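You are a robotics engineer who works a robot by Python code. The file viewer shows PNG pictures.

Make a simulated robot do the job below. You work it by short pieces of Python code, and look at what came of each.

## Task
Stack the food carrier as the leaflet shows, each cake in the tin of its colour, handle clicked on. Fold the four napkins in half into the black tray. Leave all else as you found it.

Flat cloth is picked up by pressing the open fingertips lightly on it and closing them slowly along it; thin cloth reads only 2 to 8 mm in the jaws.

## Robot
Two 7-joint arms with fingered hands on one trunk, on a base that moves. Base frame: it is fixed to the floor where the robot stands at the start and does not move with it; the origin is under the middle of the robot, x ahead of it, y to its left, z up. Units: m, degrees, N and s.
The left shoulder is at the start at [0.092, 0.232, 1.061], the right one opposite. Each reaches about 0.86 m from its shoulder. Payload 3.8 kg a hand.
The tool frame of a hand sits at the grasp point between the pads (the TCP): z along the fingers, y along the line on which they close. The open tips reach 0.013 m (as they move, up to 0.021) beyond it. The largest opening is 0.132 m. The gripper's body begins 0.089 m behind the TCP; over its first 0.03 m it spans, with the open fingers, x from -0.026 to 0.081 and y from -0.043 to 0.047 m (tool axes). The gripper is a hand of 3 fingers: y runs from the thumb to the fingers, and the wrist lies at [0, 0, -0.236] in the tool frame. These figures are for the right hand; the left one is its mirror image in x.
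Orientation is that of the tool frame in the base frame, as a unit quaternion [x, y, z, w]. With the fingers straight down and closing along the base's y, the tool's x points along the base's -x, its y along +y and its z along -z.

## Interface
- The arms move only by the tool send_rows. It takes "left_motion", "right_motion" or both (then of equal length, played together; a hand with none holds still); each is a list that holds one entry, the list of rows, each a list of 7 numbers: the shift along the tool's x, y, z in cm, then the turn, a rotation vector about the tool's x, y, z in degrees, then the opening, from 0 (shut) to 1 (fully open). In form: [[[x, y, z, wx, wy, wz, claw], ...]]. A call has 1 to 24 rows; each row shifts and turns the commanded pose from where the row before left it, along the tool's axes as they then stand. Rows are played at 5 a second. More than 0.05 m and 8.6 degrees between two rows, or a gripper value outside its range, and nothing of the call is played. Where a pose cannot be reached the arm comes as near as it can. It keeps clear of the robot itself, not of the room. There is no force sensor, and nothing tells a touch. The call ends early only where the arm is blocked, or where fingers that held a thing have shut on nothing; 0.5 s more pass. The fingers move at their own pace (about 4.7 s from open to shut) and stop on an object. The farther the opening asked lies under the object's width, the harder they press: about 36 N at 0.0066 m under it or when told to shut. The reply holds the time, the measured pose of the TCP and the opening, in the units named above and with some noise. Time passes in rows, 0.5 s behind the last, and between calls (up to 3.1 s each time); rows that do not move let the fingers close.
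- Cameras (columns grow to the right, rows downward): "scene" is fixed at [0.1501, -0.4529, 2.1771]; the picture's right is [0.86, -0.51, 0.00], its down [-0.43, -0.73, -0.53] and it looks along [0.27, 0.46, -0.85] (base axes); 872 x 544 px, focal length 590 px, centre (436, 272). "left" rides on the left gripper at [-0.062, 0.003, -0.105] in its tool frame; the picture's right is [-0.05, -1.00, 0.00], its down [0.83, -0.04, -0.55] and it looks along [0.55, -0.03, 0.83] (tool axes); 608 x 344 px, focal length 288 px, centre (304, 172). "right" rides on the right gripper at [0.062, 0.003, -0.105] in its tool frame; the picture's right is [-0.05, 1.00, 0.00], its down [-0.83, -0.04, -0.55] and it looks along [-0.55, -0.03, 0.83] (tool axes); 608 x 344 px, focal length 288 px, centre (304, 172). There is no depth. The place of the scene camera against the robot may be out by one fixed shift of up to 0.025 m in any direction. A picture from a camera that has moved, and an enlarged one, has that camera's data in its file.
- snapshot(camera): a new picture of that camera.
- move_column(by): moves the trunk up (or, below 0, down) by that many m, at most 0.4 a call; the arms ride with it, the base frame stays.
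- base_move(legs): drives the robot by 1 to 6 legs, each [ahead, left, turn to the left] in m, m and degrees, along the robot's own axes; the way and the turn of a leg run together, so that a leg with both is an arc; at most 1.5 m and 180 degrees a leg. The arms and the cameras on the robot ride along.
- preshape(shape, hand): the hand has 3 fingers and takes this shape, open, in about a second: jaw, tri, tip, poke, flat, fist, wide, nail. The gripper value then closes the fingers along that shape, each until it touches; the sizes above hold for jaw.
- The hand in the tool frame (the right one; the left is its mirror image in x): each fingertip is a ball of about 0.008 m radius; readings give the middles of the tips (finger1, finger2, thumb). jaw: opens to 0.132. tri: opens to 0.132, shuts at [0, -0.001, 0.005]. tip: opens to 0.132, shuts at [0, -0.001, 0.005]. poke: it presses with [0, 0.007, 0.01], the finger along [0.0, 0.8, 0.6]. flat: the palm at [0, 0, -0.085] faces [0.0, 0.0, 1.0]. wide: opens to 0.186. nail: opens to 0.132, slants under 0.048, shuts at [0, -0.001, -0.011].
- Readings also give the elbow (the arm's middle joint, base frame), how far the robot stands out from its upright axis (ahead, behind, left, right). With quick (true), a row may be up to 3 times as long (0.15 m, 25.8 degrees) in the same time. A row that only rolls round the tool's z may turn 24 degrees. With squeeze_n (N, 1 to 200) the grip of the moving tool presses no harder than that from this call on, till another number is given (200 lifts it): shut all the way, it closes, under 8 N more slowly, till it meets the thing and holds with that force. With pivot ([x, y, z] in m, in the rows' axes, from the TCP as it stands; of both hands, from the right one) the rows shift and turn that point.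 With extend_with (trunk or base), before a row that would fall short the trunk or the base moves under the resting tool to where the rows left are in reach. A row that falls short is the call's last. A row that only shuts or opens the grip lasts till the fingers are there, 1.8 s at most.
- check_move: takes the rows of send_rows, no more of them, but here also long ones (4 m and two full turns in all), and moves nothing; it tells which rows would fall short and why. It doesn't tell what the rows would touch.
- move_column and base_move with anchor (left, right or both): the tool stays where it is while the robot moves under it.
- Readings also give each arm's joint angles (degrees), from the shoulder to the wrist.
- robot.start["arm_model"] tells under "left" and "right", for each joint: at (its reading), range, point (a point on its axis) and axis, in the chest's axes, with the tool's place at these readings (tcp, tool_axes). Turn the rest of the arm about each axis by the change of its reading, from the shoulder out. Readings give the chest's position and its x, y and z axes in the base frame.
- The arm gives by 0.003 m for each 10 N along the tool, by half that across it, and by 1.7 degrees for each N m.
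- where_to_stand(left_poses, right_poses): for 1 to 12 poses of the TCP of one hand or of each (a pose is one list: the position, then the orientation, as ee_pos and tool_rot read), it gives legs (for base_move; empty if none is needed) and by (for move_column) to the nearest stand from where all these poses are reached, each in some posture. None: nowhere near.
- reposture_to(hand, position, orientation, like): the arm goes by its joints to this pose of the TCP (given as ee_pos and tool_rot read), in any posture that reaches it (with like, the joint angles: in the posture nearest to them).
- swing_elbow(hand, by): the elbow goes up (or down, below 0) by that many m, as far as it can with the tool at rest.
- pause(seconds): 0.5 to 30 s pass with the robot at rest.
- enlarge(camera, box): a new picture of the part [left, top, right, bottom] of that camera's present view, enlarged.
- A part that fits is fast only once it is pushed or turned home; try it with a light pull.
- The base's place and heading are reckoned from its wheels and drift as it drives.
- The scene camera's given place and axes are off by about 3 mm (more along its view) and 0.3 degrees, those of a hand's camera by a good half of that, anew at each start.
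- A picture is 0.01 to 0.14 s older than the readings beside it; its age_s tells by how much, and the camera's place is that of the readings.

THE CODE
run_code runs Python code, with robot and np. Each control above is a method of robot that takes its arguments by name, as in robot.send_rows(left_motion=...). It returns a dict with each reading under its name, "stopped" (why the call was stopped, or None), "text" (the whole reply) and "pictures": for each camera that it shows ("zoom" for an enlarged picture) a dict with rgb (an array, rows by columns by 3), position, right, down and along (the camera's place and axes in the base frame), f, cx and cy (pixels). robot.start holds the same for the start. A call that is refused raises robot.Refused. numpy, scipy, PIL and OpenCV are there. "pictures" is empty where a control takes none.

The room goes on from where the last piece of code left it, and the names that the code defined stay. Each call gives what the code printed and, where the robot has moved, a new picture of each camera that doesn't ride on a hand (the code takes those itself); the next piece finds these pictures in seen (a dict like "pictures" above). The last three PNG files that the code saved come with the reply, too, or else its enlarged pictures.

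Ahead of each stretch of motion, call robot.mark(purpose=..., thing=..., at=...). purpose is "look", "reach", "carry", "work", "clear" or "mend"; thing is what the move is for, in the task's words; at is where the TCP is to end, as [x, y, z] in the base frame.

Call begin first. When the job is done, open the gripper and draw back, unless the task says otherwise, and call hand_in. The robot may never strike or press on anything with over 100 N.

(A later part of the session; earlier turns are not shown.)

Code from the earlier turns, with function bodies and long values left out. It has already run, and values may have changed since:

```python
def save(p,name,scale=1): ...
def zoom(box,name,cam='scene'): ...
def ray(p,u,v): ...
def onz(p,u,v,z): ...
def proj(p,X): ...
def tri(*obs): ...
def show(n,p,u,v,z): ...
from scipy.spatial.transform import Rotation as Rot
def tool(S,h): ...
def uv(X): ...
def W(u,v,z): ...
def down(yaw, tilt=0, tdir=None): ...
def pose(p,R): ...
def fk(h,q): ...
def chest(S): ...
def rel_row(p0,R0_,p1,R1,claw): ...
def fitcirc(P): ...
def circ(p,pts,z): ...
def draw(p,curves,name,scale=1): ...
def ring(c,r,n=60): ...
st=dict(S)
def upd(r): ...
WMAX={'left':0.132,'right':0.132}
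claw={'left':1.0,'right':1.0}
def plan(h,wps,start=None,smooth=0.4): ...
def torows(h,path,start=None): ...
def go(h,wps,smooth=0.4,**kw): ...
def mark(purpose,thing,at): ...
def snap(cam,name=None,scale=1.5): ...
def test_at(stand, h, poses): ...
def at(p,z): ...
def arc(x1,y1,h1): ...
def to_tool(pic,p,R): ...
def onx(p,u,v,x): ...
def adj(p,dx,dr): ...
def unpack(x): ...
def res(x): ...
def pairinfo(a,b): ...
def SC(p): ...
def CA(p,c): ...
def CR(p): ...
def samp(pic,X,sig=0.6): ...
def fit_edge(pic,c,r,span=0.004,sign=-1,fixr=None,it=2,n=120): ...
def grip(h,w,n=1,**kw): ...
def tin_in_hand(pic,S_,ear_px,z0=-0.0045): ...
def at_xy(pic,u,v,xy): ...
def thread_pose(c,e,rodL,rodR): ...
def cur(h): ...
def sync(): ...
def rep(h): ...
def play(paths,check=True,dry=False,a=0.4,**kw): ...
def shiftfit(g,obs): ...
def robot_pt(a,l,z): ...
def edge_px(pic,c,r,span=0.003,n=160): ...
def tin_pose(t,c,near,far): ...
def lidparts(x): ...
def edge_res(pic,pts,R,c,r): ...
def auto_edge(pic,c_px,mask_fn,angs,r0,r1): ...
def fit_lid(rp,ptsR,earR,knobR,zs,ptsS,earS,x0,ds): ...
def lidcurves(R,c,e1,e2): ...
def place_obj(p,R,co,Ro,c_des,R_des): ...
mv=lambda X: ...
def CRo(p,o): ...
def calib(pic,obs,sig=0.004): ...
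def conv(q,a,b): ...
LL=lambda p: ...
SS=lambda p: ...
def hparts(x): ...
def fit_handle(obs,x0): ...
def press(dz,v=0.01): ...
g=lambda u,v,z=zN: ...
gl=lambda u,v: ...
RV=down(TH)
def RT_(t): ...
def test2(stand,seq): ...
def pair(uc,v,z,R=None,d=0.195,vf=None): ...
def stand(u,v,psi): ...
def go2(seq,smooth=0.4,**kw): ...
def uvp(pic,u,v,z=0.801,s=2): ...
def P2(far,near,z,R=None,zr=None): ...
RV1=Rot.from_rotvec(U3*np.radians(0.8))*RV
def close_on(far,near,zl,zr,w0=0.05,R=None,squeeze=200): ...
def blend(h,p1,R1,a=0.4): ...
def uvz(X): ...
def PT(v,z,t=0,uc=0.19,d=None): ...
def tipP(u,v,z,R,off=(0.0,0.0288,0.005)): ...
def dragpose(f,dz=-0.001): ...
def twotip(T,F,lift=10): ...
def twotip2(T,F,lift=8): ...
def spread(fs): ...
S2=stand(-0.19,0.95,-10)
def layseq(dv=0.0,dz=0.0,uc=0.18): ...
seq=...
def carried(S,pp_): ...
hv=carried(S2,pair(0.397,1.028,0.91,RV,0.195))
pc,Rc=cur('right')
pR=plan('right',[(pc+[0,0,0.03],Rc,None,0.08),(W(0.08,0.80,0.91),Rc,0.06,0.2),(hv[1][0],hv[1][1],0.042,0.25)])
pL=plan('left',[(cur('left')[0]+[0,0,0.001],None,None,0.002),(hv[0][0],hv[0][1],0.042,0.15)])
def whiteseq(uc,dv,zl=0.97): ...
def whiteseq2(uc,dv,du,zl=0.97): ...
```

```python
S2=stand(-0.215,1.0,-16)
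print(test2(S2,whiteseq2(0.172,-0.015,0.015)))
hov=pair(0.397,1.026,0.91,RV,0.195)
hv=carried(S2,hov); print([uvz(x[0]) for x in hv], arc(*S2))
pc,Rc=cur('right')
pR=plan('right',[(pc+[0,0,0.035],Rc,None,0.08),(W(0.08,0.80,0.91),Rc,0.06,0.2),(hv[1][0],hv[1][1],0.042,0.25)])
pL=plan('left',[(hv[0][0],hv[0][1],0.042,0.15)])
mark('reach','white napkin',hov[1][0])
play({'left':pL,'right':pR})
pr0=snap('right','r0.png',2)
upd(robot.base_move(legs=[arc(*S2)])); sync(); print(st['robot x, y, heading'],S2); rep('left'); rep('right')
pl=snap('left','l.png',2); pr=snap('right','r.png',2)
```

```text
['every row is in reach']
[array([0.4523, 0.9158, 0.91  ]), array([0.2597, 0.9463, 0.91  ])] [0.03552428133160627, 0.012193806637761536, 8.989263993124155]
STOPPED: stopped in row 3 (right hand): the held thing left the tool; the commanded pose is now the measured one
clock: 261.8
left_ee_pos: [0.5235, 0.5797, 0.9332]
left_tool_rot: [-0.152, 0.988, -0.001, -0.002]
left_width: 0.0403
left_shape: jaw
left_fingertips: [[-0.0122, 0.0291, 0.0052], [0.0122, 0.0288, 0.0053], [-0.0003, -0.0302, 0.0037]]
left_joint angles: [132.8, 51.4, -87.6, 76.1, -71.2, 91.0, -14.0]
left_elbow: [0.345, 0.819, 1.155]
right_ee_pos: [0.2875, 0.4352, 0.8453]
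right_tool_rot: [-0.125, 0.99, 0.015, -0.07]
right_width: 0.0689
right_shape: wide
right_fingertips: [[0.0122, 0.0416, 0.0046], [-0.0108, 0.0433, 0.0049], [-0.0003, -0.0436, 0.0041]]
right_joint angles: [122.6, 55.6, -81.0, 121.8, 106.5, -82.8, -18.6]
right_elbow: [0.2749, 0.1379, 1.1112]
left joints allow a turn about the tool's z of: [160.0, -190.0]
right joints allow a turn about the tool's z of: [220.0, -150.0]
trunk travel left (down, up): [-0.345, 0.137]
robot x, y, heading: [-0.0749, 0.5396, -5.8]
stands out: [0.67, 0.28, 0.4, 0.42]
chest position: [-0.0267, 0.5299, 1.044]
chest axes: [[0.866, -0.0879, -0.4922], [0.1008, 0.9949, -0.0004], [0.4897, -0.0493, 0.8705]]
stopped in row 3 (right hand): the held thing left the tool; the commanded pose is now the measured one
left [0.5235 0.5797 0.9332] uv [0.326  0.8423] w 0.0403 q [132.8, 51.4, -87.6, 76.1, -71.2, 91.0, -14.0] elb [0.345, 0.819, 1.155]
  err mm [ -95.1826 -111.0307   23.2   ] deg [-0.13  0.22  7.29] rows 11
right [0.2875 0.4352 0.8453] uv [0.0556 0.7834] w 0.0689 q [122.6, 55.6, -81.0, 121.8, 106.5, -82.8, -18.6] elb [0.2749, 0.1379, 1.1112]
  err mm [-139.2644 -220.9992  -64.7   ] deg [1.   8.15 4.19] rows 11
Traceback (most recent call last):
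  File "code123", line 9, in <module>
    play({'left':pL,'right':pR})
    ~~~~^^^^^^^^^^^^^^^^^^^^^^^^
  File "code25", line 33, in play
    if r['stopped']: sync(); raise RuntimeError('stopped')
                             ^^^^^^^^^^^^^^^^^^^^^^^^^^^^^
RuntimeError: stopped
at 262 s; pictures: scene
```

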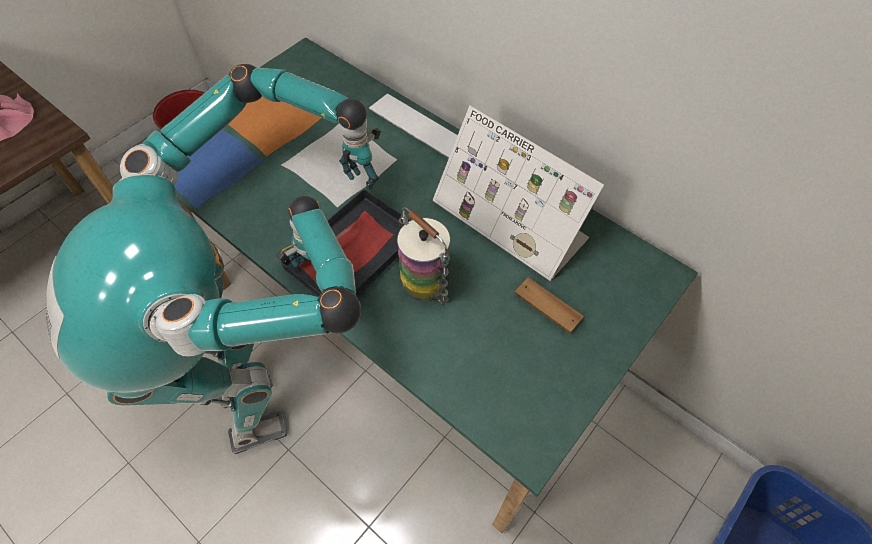

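```python
pl=snap('left','l.png',2); pr=snap('right','r.png',2)
```

```text
at 262 s; pictures: l.png, r.png
```

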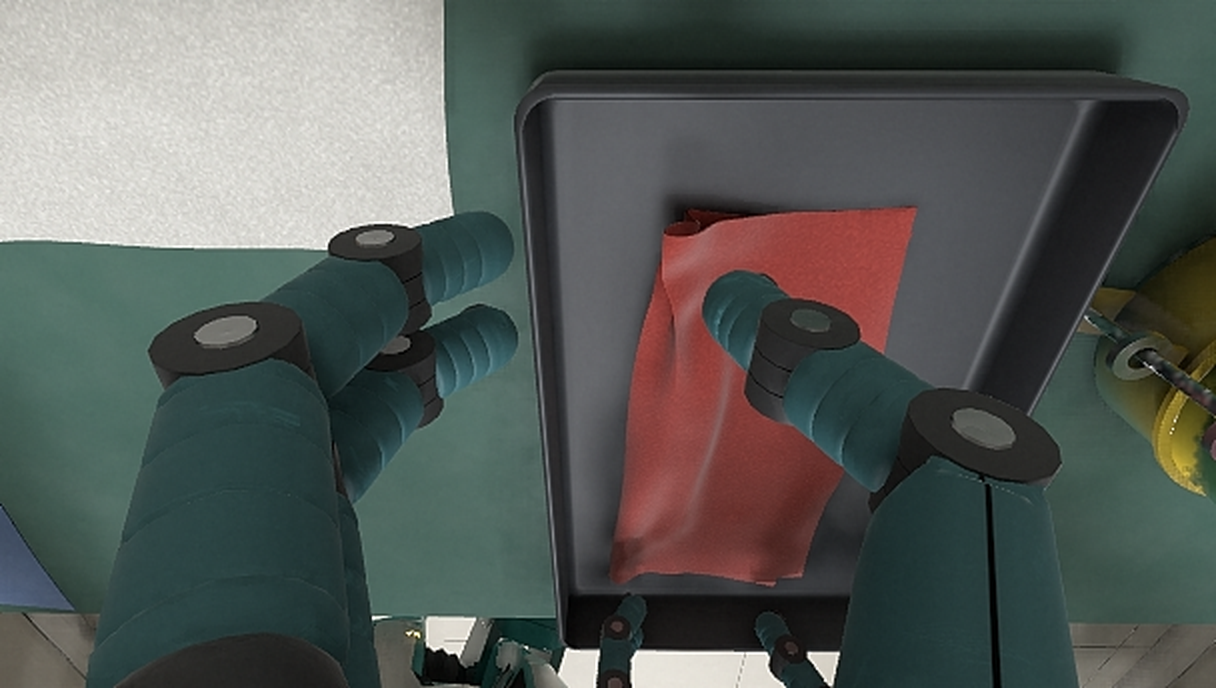

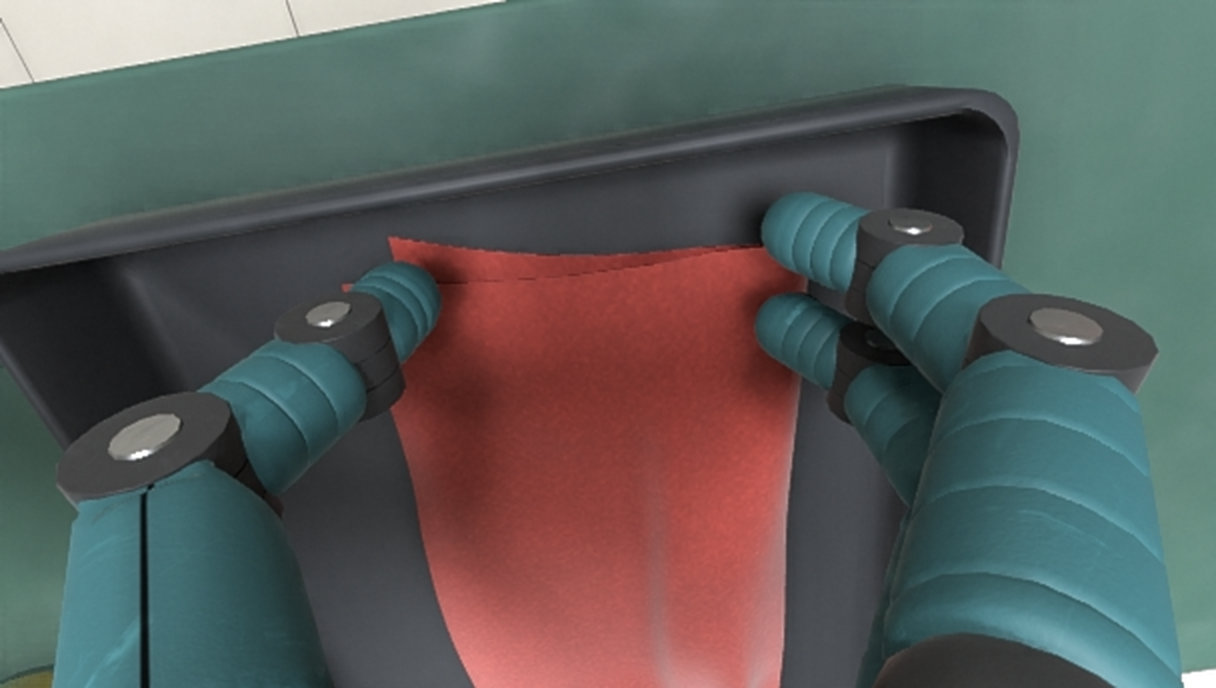

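```python
prc=CR(pr); print(uvp(prc,389,237,0.807),uvp(prc,342,285,0.808),uvp(pl,917,206,0.808))
pc,Rc=cur('right')
pR=plan('right',[(W(0.07,0.79,0.90),Rc,0.042,0.2),(hv[1][0],hv[1][1],0.042,0.25)])
pL=plan('left',[(hv[0][0],hv[0][1],0.042,0.15)])
mark('reach','white napkin',hov[1][0])
play({'left':pL,'right':pR})
upd(robot.base_move(legs=[arc(*S2)])); sync(); print(st['robot x, y, heading'],S2); rep('left'); rep('right')
pl=snap('left','l.png',2); pr=snap('right','r.png',2)
```

```text
[0.0414 0.7271] [0.0521 0.7112] [0.3041 0.7135]
left [0.6185 0.6901 0.9104] uv [0.452  0.9153] w 0.0403 q [126.8, 51.4, -88.0, 50.8, -75.4, 92.8, -47.0] elb [0.3519, 0.8249, 1.124]
  err mm [-0.1826 -0.6307  0.4   ] deg [ 0.02 -0.23  0.24] rows 9
right [0.4261 0.6556 0.9099] uv [0.2589 0.946 ] w 0.0429 q [136.9, 12.3, -80.9, 58.4, 106.2, -91.3, -30.5] elb [0.296, 0.387, 1.1322]
  err mm [-0.6644 -0.5992 -0.1   ] deg [-0.12  0.1  -0.1 ] rows 9
[-0.0338, 0.5449, 3.0] [np.float64(-0.03924384987373225), np.float64(0.5508696939820363), np.float64(3.189263993124154)]
left [0.622  0.8078 0.9099] uv [0.494  1.0253] w 0.0403 q [126.8, 51.4, -88.0, 50.8, -75.4, 92.8, -47.0] elb [0.3381, 0.9, 1.1229]
right [0.4372 0.7437 0.9102] uv [0.2984 1.0255] w 0.0429 q [136.9, 12.4, -80.9, 58.6, 106.2, -91.2, -30.3] elb [0.351, 0.4581, 1.1331]
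at 265 s; pictures: scene, l.png, r.png
```

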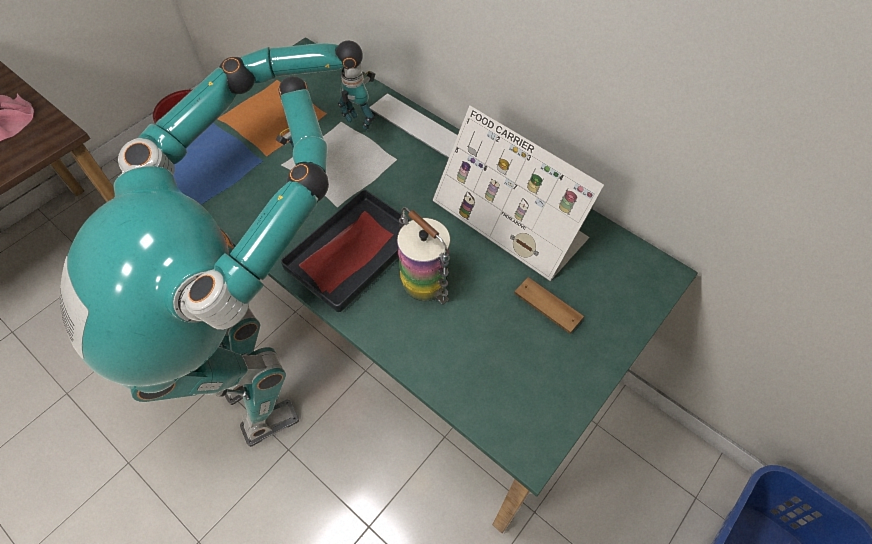

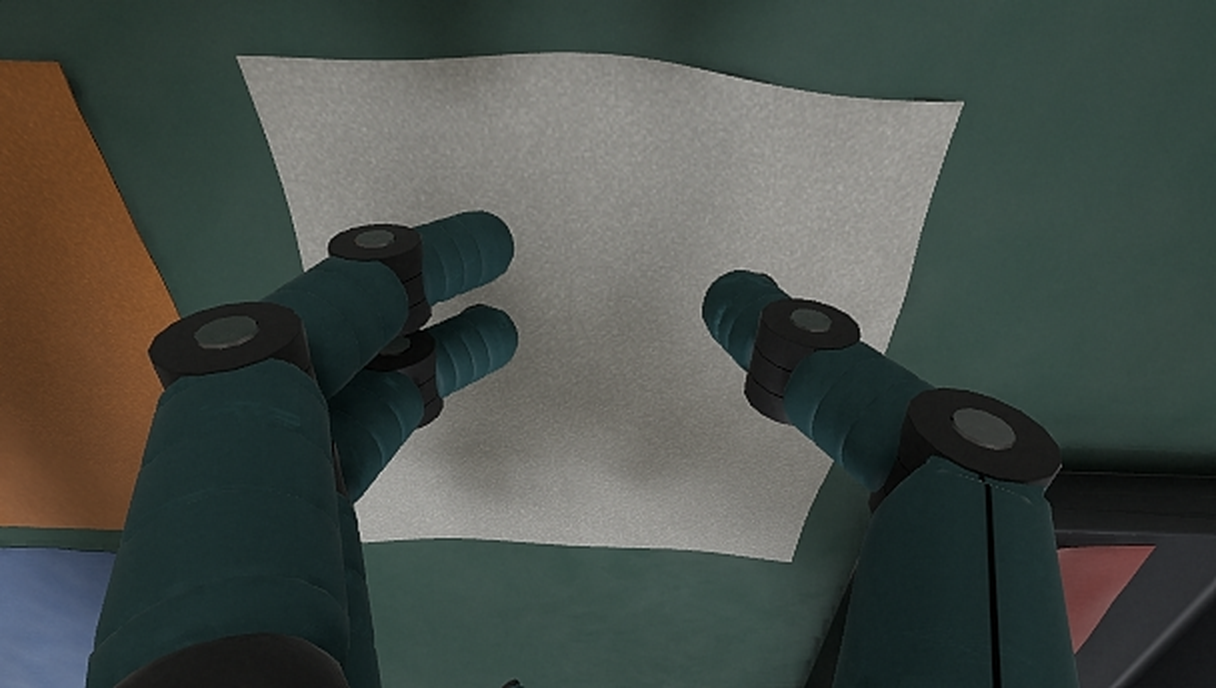

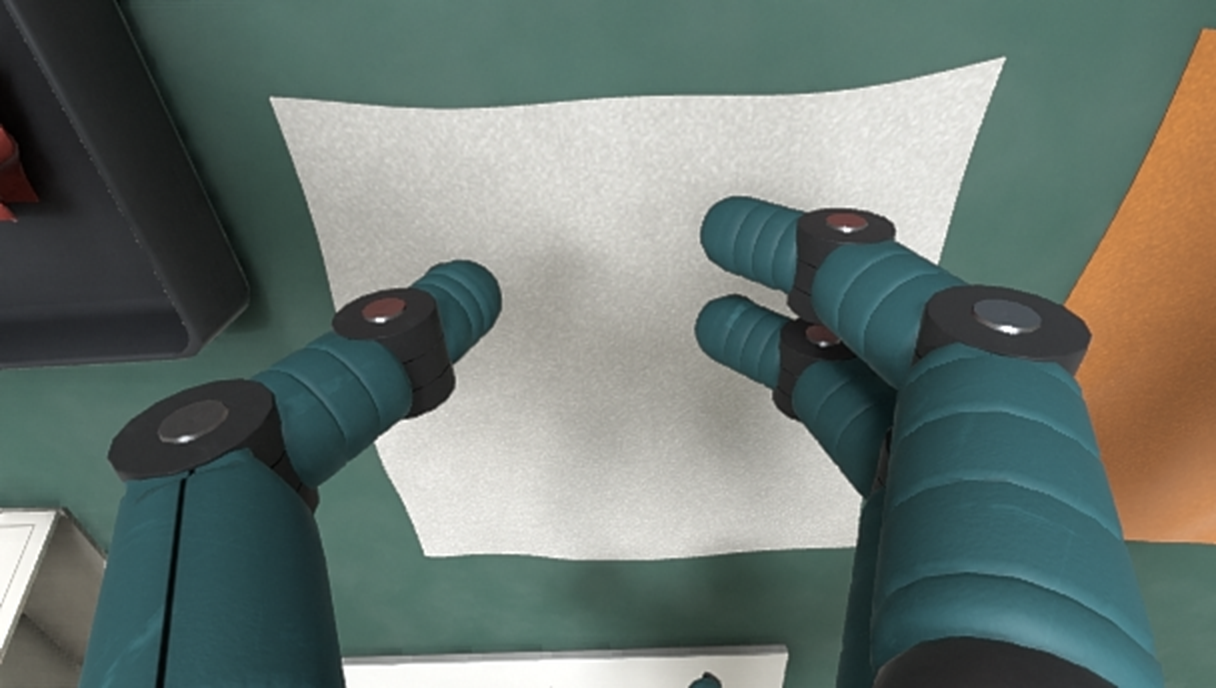

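```python
prc=CR(pr); zt=0.8025
FL=uvp(pl,236,56,zt); FR=uvp(pl,964,101,zt); NRl=uvp(pl,792,562,zt)
NR=uvp(prc,270,97,zt); NL=uvp(prc,1005,57,zt); FRr=uvp(prc,425,556,zt)
print('FL',FL,'FR',FR,FRr,'NR',NR,NRl,'NL',NL)
print('far mid edge',uvp(pl,605,53,zt),'near mid edge',uvp(prc,635,96,zt))
print('tri FR',[ (uvz(x[0]),x[1]) for x in [tri((pl,482,50.5),(prc,212.5,278))]],'tri NR',[ (uvz(x[0]),x[1]) for x in [tri((pl,396,281),(prc,135,48.5))]])
print('widths',np.linalg.norm(FL-FR),np.linalg.norm(NL-NR))
print('red far upper corner',uvp(pl,1156,546,0.808))
print('orange FR',uvp(pl,60,62,zt),'orange NR',uvp(prc,1203,29,zt))
```

```text
FL [0.5215 1.151 ] FR [0.5212 0.9036] [0.5198 0.9028] NR [0.2688 0.9075] [0.2655 0.9039] NL [0.2703 1.1557]
far mid edge [0.5292 1.0284] near mid edge [0.2755 1.0334]
tri FR [(array([0.521 , 0.9026, 0.8014]), [0.0004, 0.0004])] tri NR [(array([0.2687, 0.9066, 0.8041]), [0.0016, 0.0016])]
widths 0.24730834604293725 0.24811784101778953
red far upper corner [0.2987 0.7064]
orange FR [0.5163 1.2103] orange NR [0.2655 1.2162]
at 265 s; pictures: none, as the robot has not moved
```

```python
far=(0.501,1.025); near=(0.3035,1.029)
mark('reach','white napkin',W(*near,0.815))
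go2([(P2(far,near,0.835,RV1),None,0.15),(P2(far,near,0.8175,RV1,0.8155),None,0.035)],a=0.0,squeeze_n=12)
print(st['left_fingertips'],st['right_fingertips'])
pl=snap('left','l.png',2); pr=snap('right','r.png',2)
```

```text
left [0.6288 0.8101 0.8183] uv [0.5011 1.0252] w 0.0406 q [118.6, 48.9, -88.8, 50.4, -77.8, 84.7, -47.3] elb [0.3459, 0.8989, 1.0779]
  err mm [0.0435 0.2775 0.8   ] deg [-0.08 -0.15  0.15] rows 8
right [0.4406 0.7488 0.8168] uv [0.3032 1.0292] w 0.0429 q [128.9, 10.1, -85.4, 59.9, 101.3, -82.7, -29.5] elb [0.359, 0.4601, 1.0818]
  err mm [-0.3152  0.116   1.3   ] deg [-0.1  -0.03 -0.19] rows 8
[[-0.0122, 0.0291, 0.0052], [0.0122, 0.0288, 0.0053], [-0.0003, -0.0302, 0.0037]] [[0.0119, 0.0293, 0.0051], [-0.0119, 0.0288, 0.0047], [-0.0004, -0.0297, 0.0037]]
at 267 s; pictures: scene, l.png, r.png
```

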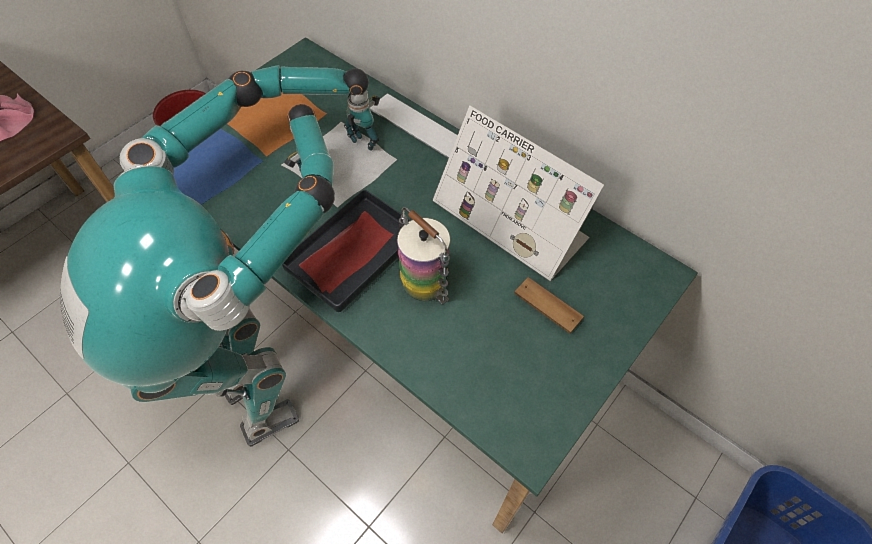

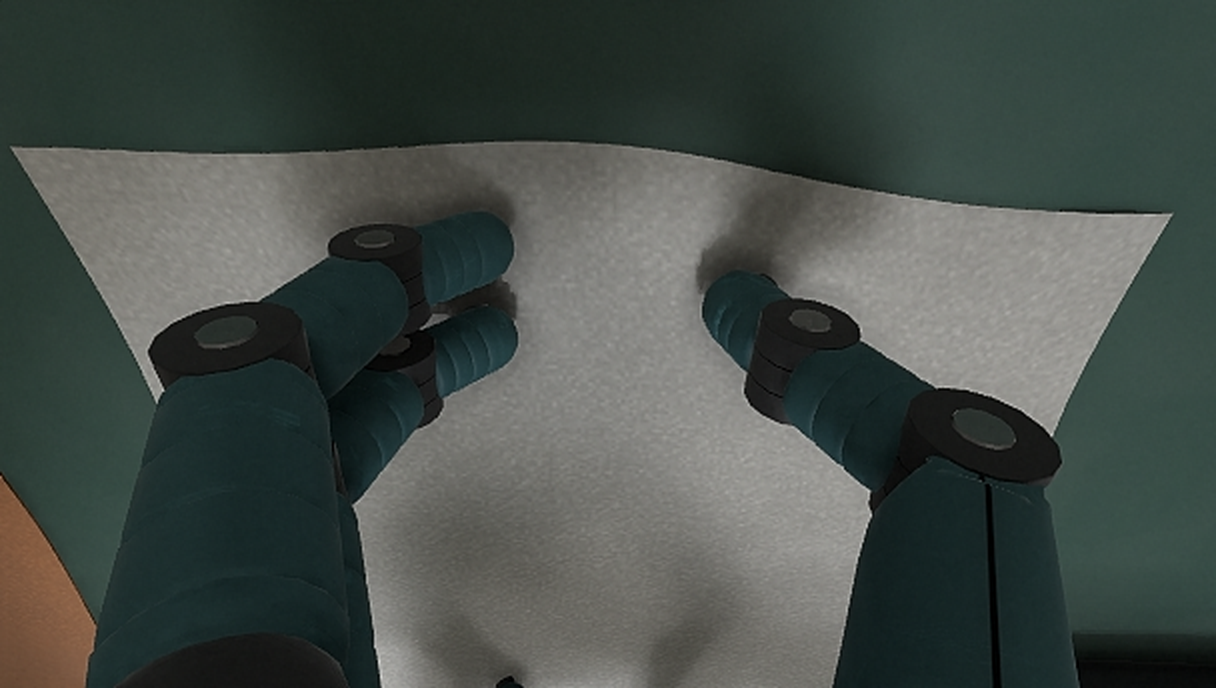

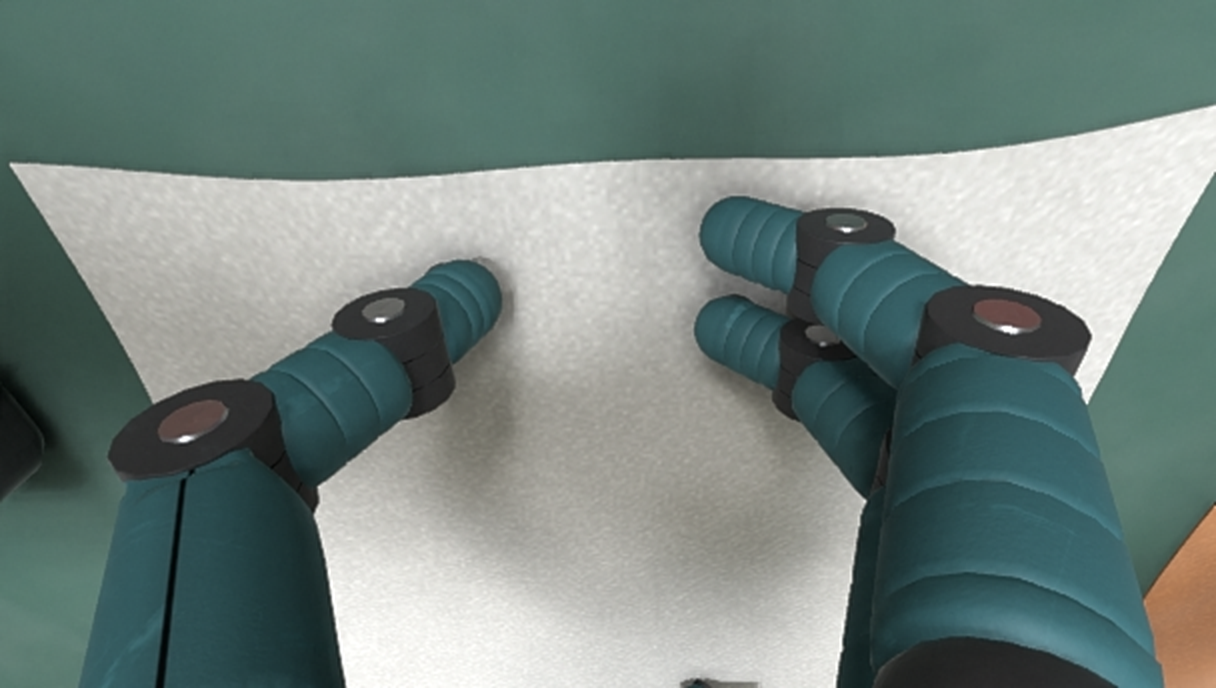

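```python
pl_a,pr_a=pl,CR(pr)
print('before FL',uvp(pl,10,147,zt),'FR',uvp(pl,1173,213,zt),'NR',uvp(pr_a,9,163,zt))
def closeto(far,near,zl,zr,ws,R=None):
    R=RV1 if R is None else R
    pp_=P2(far,near,zl,R,zr)
    play({h:[(pp_[k][0],R,w/WMAX[h]) for w in ws] for k,h in enumerate(('left','right'))},a=0.0,squeeze_n=12)
    print(st['left_fingertips'],st['right_fingertips'])
mark('work','white napkin',W(*near,0.815))
zl,zr=0.8168,0.8152
closeto(far,near,zl,zr,[0.042]+list(np.arange(0.0385,0.0135,-0.0035)))
pl=snap('left','l.png',2); pr=snap('right','r.png',2)
```

```text
before FL [0.5232 1.1512] FR [0.5231 0.9049] NR [0.269  0.9076]
STOPPED: stopped in row 6 (right hand): the held thing left the tool; the commanded pose is now the measured one
clock: 269.4
left_ee_pos: [0.6287, 0.81, 0.8174]
left_tool_rot: [-0.168, 0.986, 0.007, 0.0]
left_width: 0.0208
left_shape: jaw
left_fingertips: [[-0.0118, 0.0175, 0.0049], [0.0111, 0.0182, 0.0057], [-0.0004, -0.0171, 0.0031]]
left_joint angles: [118.5, 48.9, -88.8, 50.5, -77.9, 84.7, -47.2]
left_elbow: [0.3459, 0.899, 1.077]
right_ee_pos: [0.4408, 0.7484, 0.8164]
right_tool_rot: [-0.164, 0.986, 0.006, -0.001]
right_width: 0.0234
right_shape: wide
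right_fingertips: [[0.0121, 0.0191, 0.0045], [-0.0113, 0.0187, 0.0051], [0.0, -0.0207, 0.0044]]
right_joint angles: [128.9, 10.1, -85.4, 59.9, 101.3, -82.7, -29.5]
right_elbow: [0.359, 0.4601, 1.0818]
left joints allow a turn about the tool's z of: [120.0, -220.0]
right joints allow a turn about the tool's z of: [220.0, -140.0]
trunk travel left (down, up): [-0.344, 0.137]
robot x, y, heading: [-0.0336, 0.5449, 3.1]
stands out: [0.77, 0.28, 0.4, 0.31]
chest position: [0.0096, 0.5486, 1.0436]
chest axes: [[0.8688, 0.0479, -0.4928], [-0.055, 0.9985, 0.0001], [0.492, 0.027, 0.8702]]
stopped in row 6 (right hand): the held thing left the tool; the commanded pose is now the measured one
left [0.6287 0.81   0.8174] uv [0.501  1.0252] w 0.0208 q [118.5, 48.9, -88.8, 50.5, -77.9, 84.7, -47.2] elb [0.3459, 0.899, 1.077]
  err mm [-0.0565  0.1775  0.6   ] deg [ 0.04 -0.13  0.15] rows 9
right [0.4408 0.7484 0.8164] uv [0.3033 1.0288] w 0.0234 q [128.9, 10.1, -85.4, 59.9, 101.3, -82.7, -29.5] elb [0.359, 0.4601, 1.0818]
  err mm [-0.1152 -0.284   1.2   ] deg [-0.1  -0.03 -0.3 ] rows 9
Traceback (most recent call last):
  File "code128", line 10, in <module>
    closeto(far,near,zl,zr,[0.042]+list(np.arange(0.0385,0.0135,-0.0035)))
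    ~~~~~~~^^^^^^^^^^^^^^^^^^^^^^^^^^^^^^^^^^^^^^^^^^^^^^^^^^^^^^^^^^^^^^^
  File "code128", line 6, in closeto
    play({h:[(pp_[k][0],R,w/WMAX[h]) for w in ws] for k,h in enumerate(('left','right'))},a=0.0,squeeze_n=12)
    ~~~~^^^^^^^^^^^^^^^^^^^^^^^^^^^^^^^^^^^^^^^^^^^^^^^^^^^^^^^^^^^^^^^^^^^^^^^^^^^^^^^^^^^^^^^^^^^^^^^^^^^^^
  File "code25", line 33, in play
    if r['stopped']: sync(); raise RuntimeError('stopped')
                             ^^^^^^^^^^^^^^^^^^^^^^^^^^^^^
RuntimeError: stopped
at 269 s; pictures: scene
```

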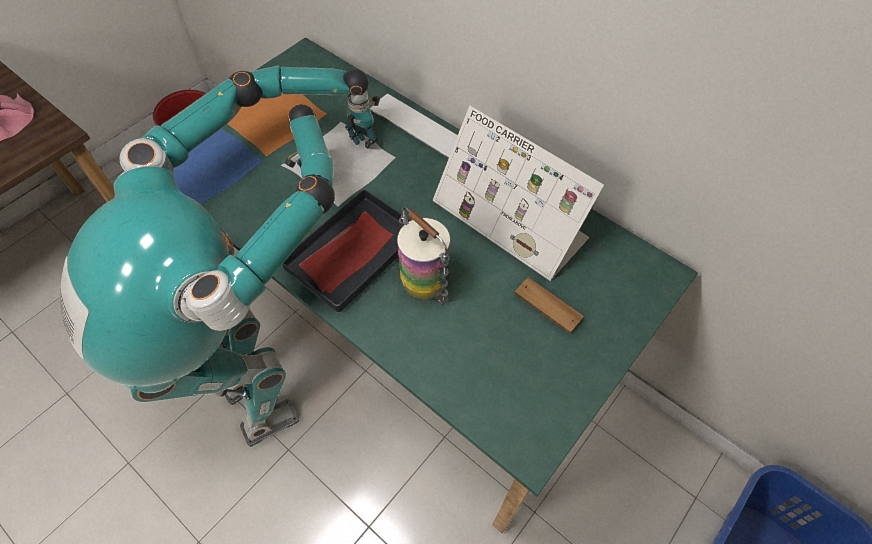

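```python
pl=snap('left','l.png',2); pr=snap('right','r.png',2)
```

```text
at 270 s; pictures: l.png, r.png
```

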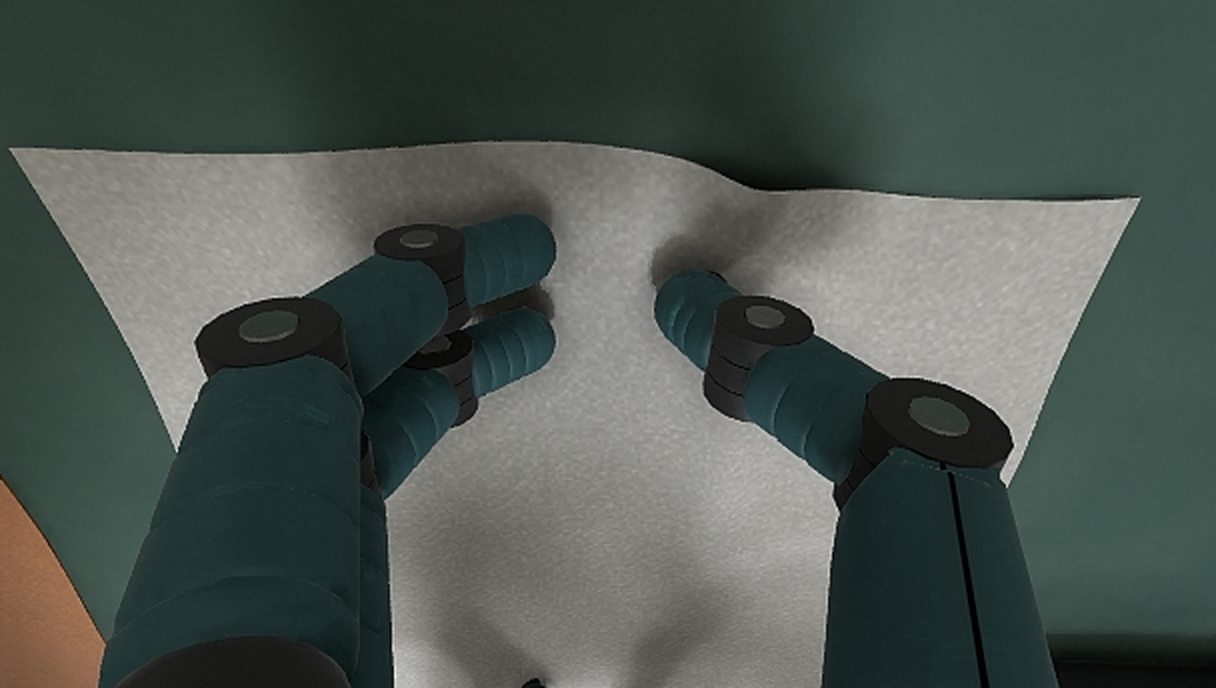

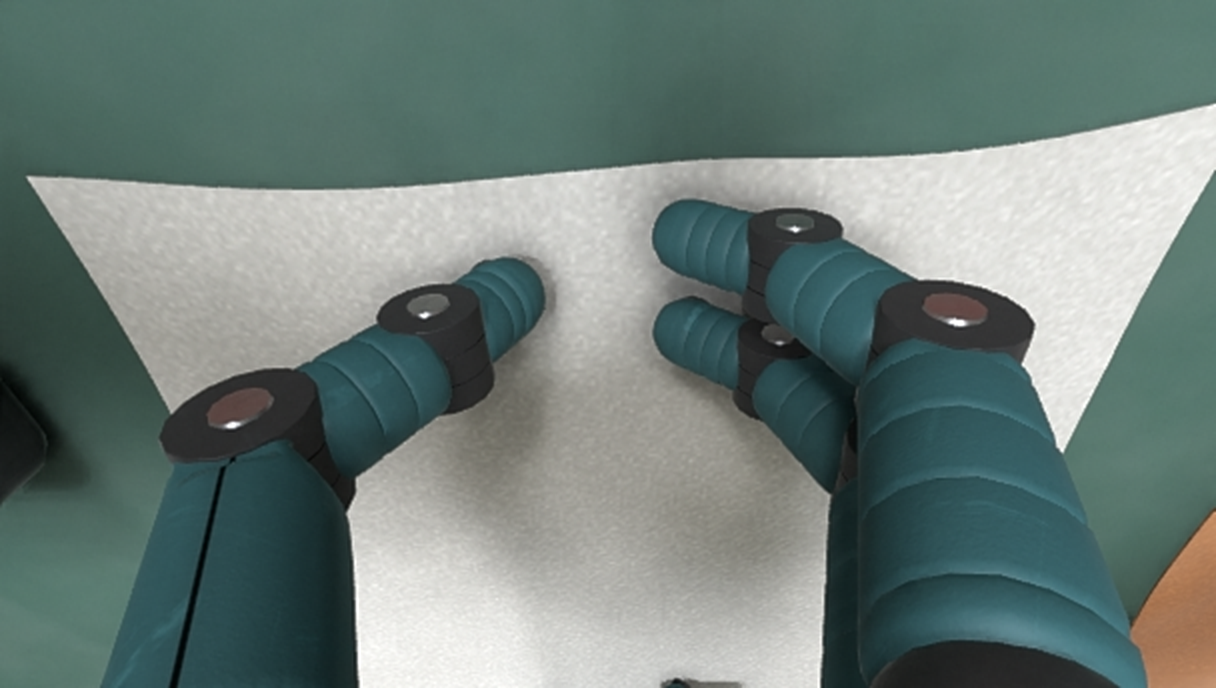

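```python
claw['left']=0.0208/0.132; claw['right']=0.0234/0.186
mark('mend','white napkin',W(*near,0.814))
zl,zr=0.8154,0.8136
A=P2(far,near,0.8185,RV1,0.8175); B=P2(far,near,zl,RV1,zr)
play({h:[(A[k][0],RV1,w/WMAX[h]) for w in (0.028,0.034,0.04,0.046,0.046)]+[(B[k][0],RV1,0.046/WMAX[h])] for k,h in enumerate(('left','right'))},a=0.0)
print(st['left_fingertips'],st['right_fingertips'])
pl=snap('left','l.png',2); pr=snap('right','r.png',2)
```

```text
left [0.6286 0.8095 0.8175] uv [0.5007 1.0247] w 0.0463 q [118.5, 49.0, -88.7, 50.6, -77.8, 84.5, -47.2] elb [0.3459, 0.899, 1.077]
  err mm [-0.1565 -0.3225  2.1   ] deg [-0.19 -0.17  0.15] rows 6
right [0.4407 0.7483 0.8167] uv [0.3032 1.0287] w 0.045 q [128.8, 10.2, -85.3, 60.1, 101.1, -82.7, -29.4] elb [0.3591, 0.459, 1.081]
  err mm [-0.2152 -0.384   3.1   ] deg [ 0.04 -0.13 -0.3 ] rows 6
[[-0.0123, 0.0298, 0.0049], [0.0121, 0.0298, 0.0062], [-0.0001, -0.0329, 0.004]] [[0.012, 0.0299, 0.0052], [-0.0112, 0.0305, 0.0047], [0.0005, -0.0319, 0.0046]]
at 272 s; pictures: scene, l.png, r.png
```

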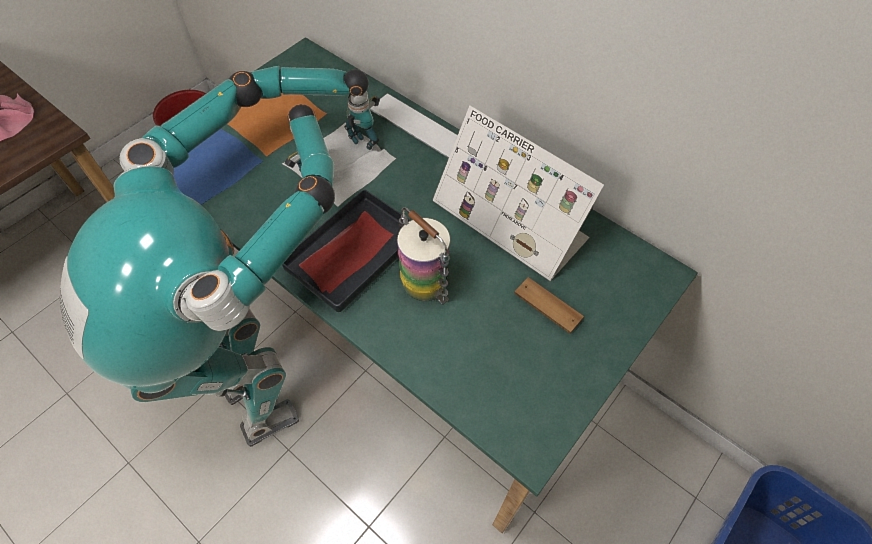

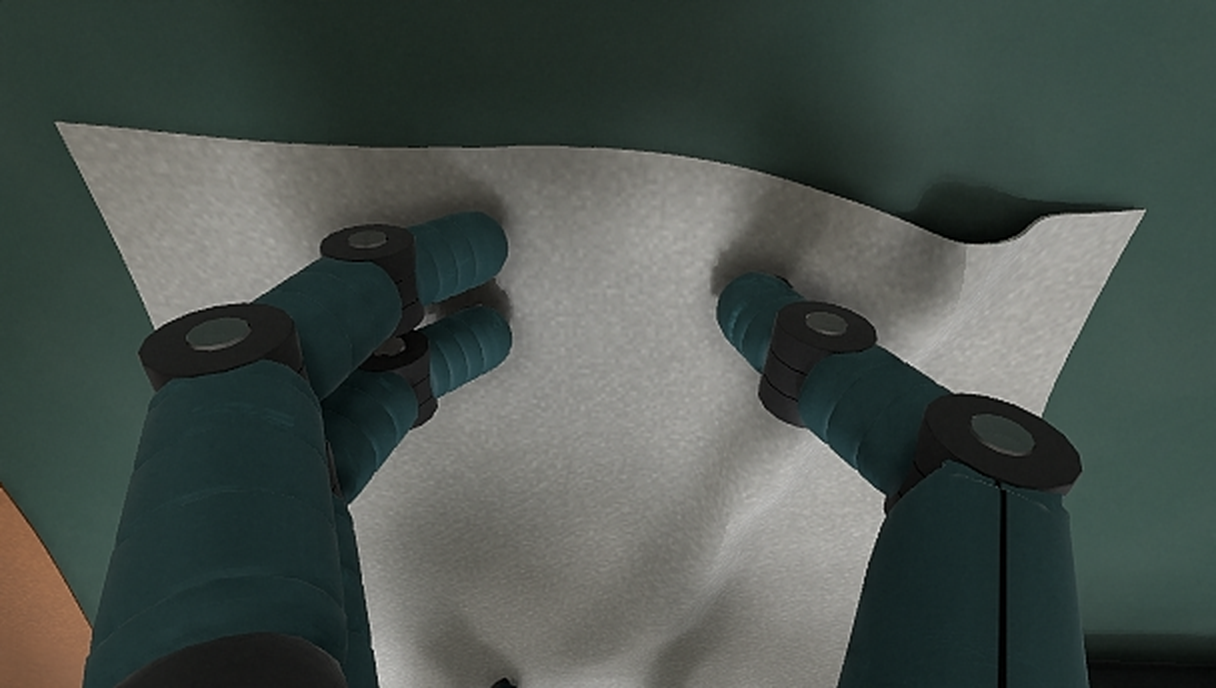

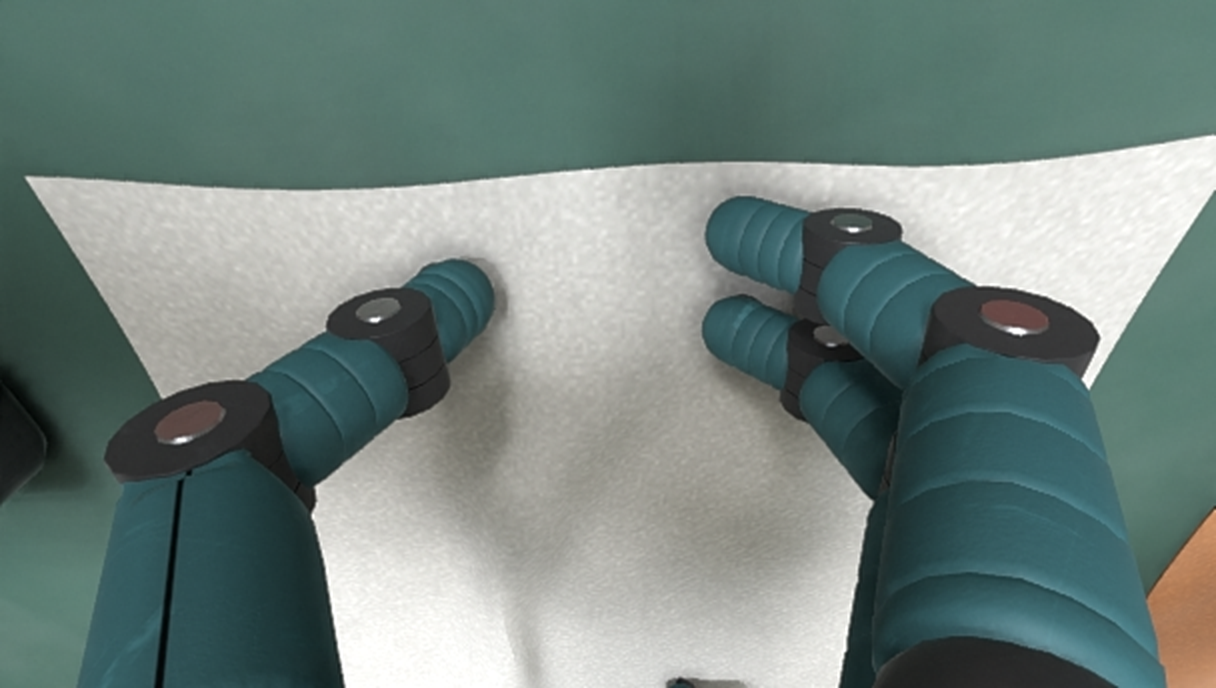

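```python
prc=CR(pr)
print('FL',uvp(pl,54,121,zt),'FR',uvp(pl,1146,209,zt),'NR',uvp(prc,24,176,zt))
FLn=uvp(pl,54,121,zt); far2=(0.501,FLn[1]-0.124+0.001); print(far2)
w=0.046/0.132
play({'left':[(W(*far,0.820),RV1,w),(W(far2[0],(far[1]+far2[1])/2,0.821),RV1,w),(W(*far2,0.820),RV1,w),(W(*far2,zl),RV1,w)]},a=0.0)
far=far2
mark('work','white napkin',W(*near,0.814))
try: closeto(far,near,zl,zr+0.0004,[0.0425,0.039,0.0355,0.032])
except RuntimeError as e: print(e)
pl=snap('left','l.png',2); pr=snap('right','r.png',2)
```

```text
FL [0.5288 1.1377] FR [0.5233 0.9109] NR [0.2714 0.9085]
(0.501, np.float64(1.0146878035003262))
left [0.6321 0.7994 0.8177] uv [0.5007 1.0141] w 0.0468 q [118.7, 47.2, -88.6, 48.8, -77.9, 84.7, -47.1] elb [0.3491, 0.8901, 1.0762]
  err mm [-0.046  -0.6832  2.3   ] deg [-0.17 -0.28  0.15] rows 4
left [0.6312 0.8021 0.8177] uv [0.5008 1.0169] w 0.0304 q [118.7, 47.4, -88.6, 49.0, -77.9, 84.9, -47.1] elb [0.349, 0.8909, 1.076]
  err mm [-0.946   2.0168  2.3   ] deg [-0.08 -0.15  0.15] rows 4
right [0.4406 0.7496 0.8154] uv [0.3035 1.03  ] w 0.0291 q [128.7, 10.0, -85.4, 59.8, 101.1, -82.6, -29.5] elb [0.3587, 0.46, 1.081]
  err mm [-0.3152  0.916   1.4   ] deg [ 0.04 -0.13 -0.19] rows 4
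[[-0.0123, 0.0238, 0.0059], [0.0125, 0.0243, 0.0048], [-0.0003, -0.0224, 0.0035]] [[0.0117, 0.0191, 0.0051], [-0.0119, 0.022, 0.0041], [0.0003, -0.0182, 0.0015]]
at 276 s; pictures: scene, l.png, r.png
```

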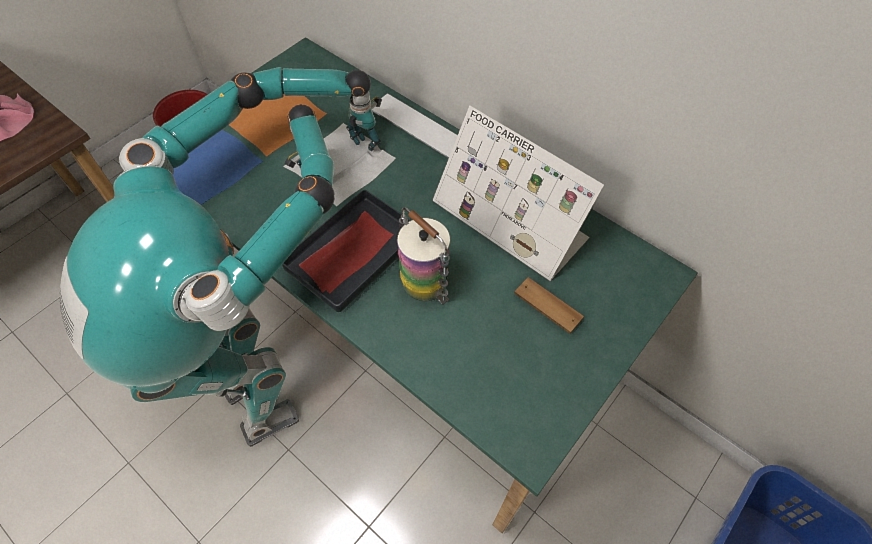

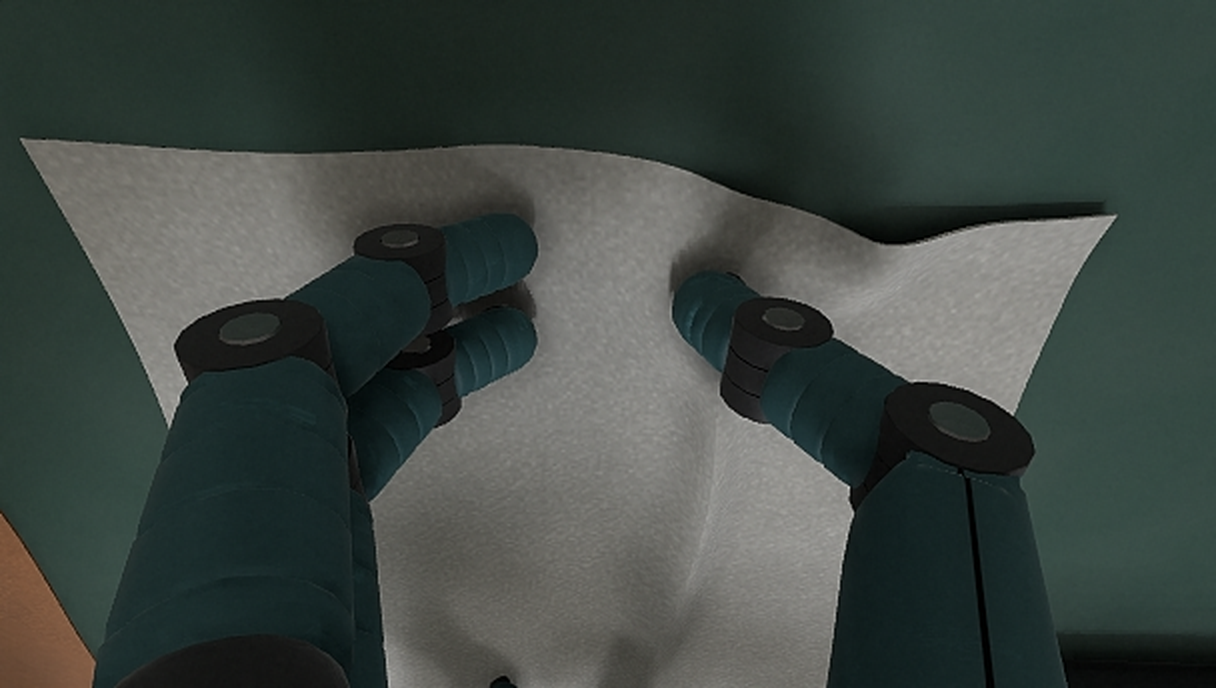

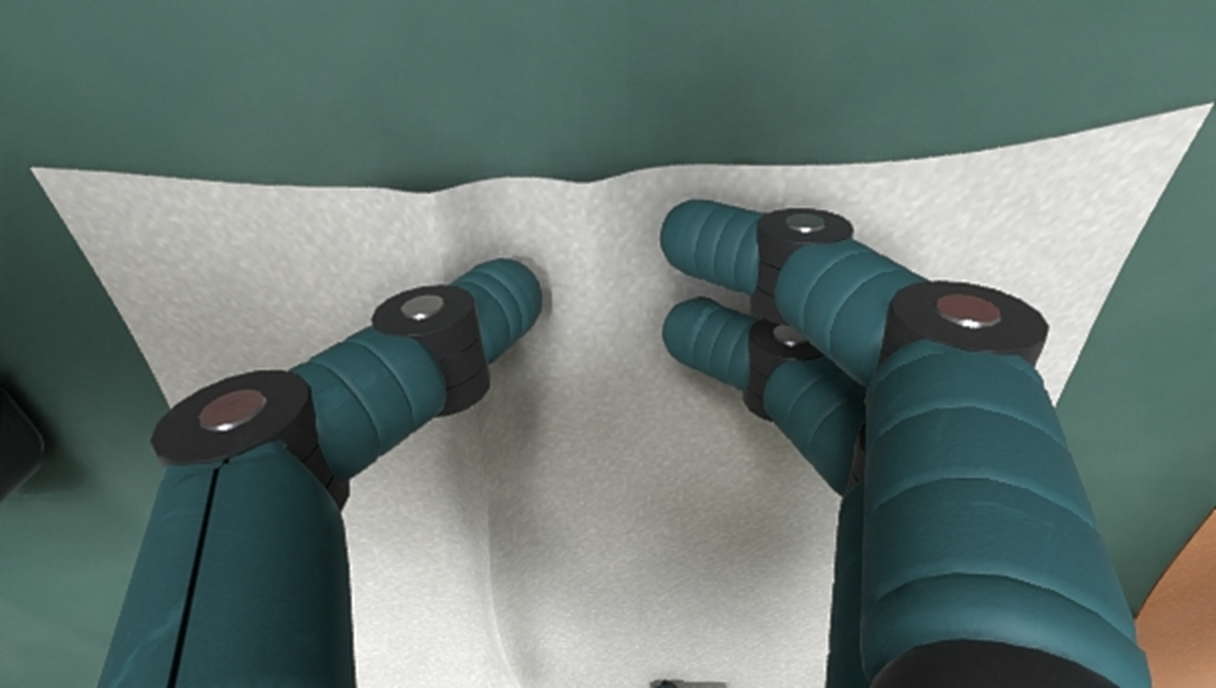

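```python
mark('mend','white napkin',W(*near,0.83))
A=P2(far,near,0.832,RV1); A0=P2(far,near,0.826,RV1)
cw={'left':st['left_width'],'right':st['right_width']}
try:
    play({h:[(A0[k][0],RV1,0.034/WMAX[h])]+[(A[k][0],RV1,w/WMAX[h]) for w in (0.034,0.08,0.08)] for k,h in enumerate(('left','right'))},a=0.0)
except RuntimeError as e: print(e)
print(st['left_fingertips'],st['right_fingertips'])
pl=snap('left','l.png',2); pr=snap('right','r.png',2)
```

```text
left [0.632  0.7996 0.8316] uv [0.5007 1.0143] w 0.0783 q [119.9, 47.4, -88.3, 48.6, -77.7, 86.4, -47.2] elb [0.3492, 0.8891, 1.0831]
  err mm [-0.146  -0.4832 -0.4   ] deg [-0.1  -0.04  0.15] rows 4
right [0.4413 0.7487 0.8319] uv [0.3039 1.0289] w 0.079 q [130.0, 10.4, -84.2, 59.6, 101.7, -84.3, -29.7] elb [0.3582, 0.4601, 1.089]
  err mm [ 0.3848  0.016  -0.1   ] deg [-0.1  -0.03 -0.3 ] rows 4
[[-0.0124, 0.0488, 0.0056], [0.0121, 0.0477, 0.0052], [-0.0002, -0.0481, 0.0033]] [[0.0131, 0.0474, 0.0051], [-0.0118, 0.0482, 0.0053], [0.0004, -0.0495, 0.0039]]
at 278 s; pictures: scene, l.png, r.png
```

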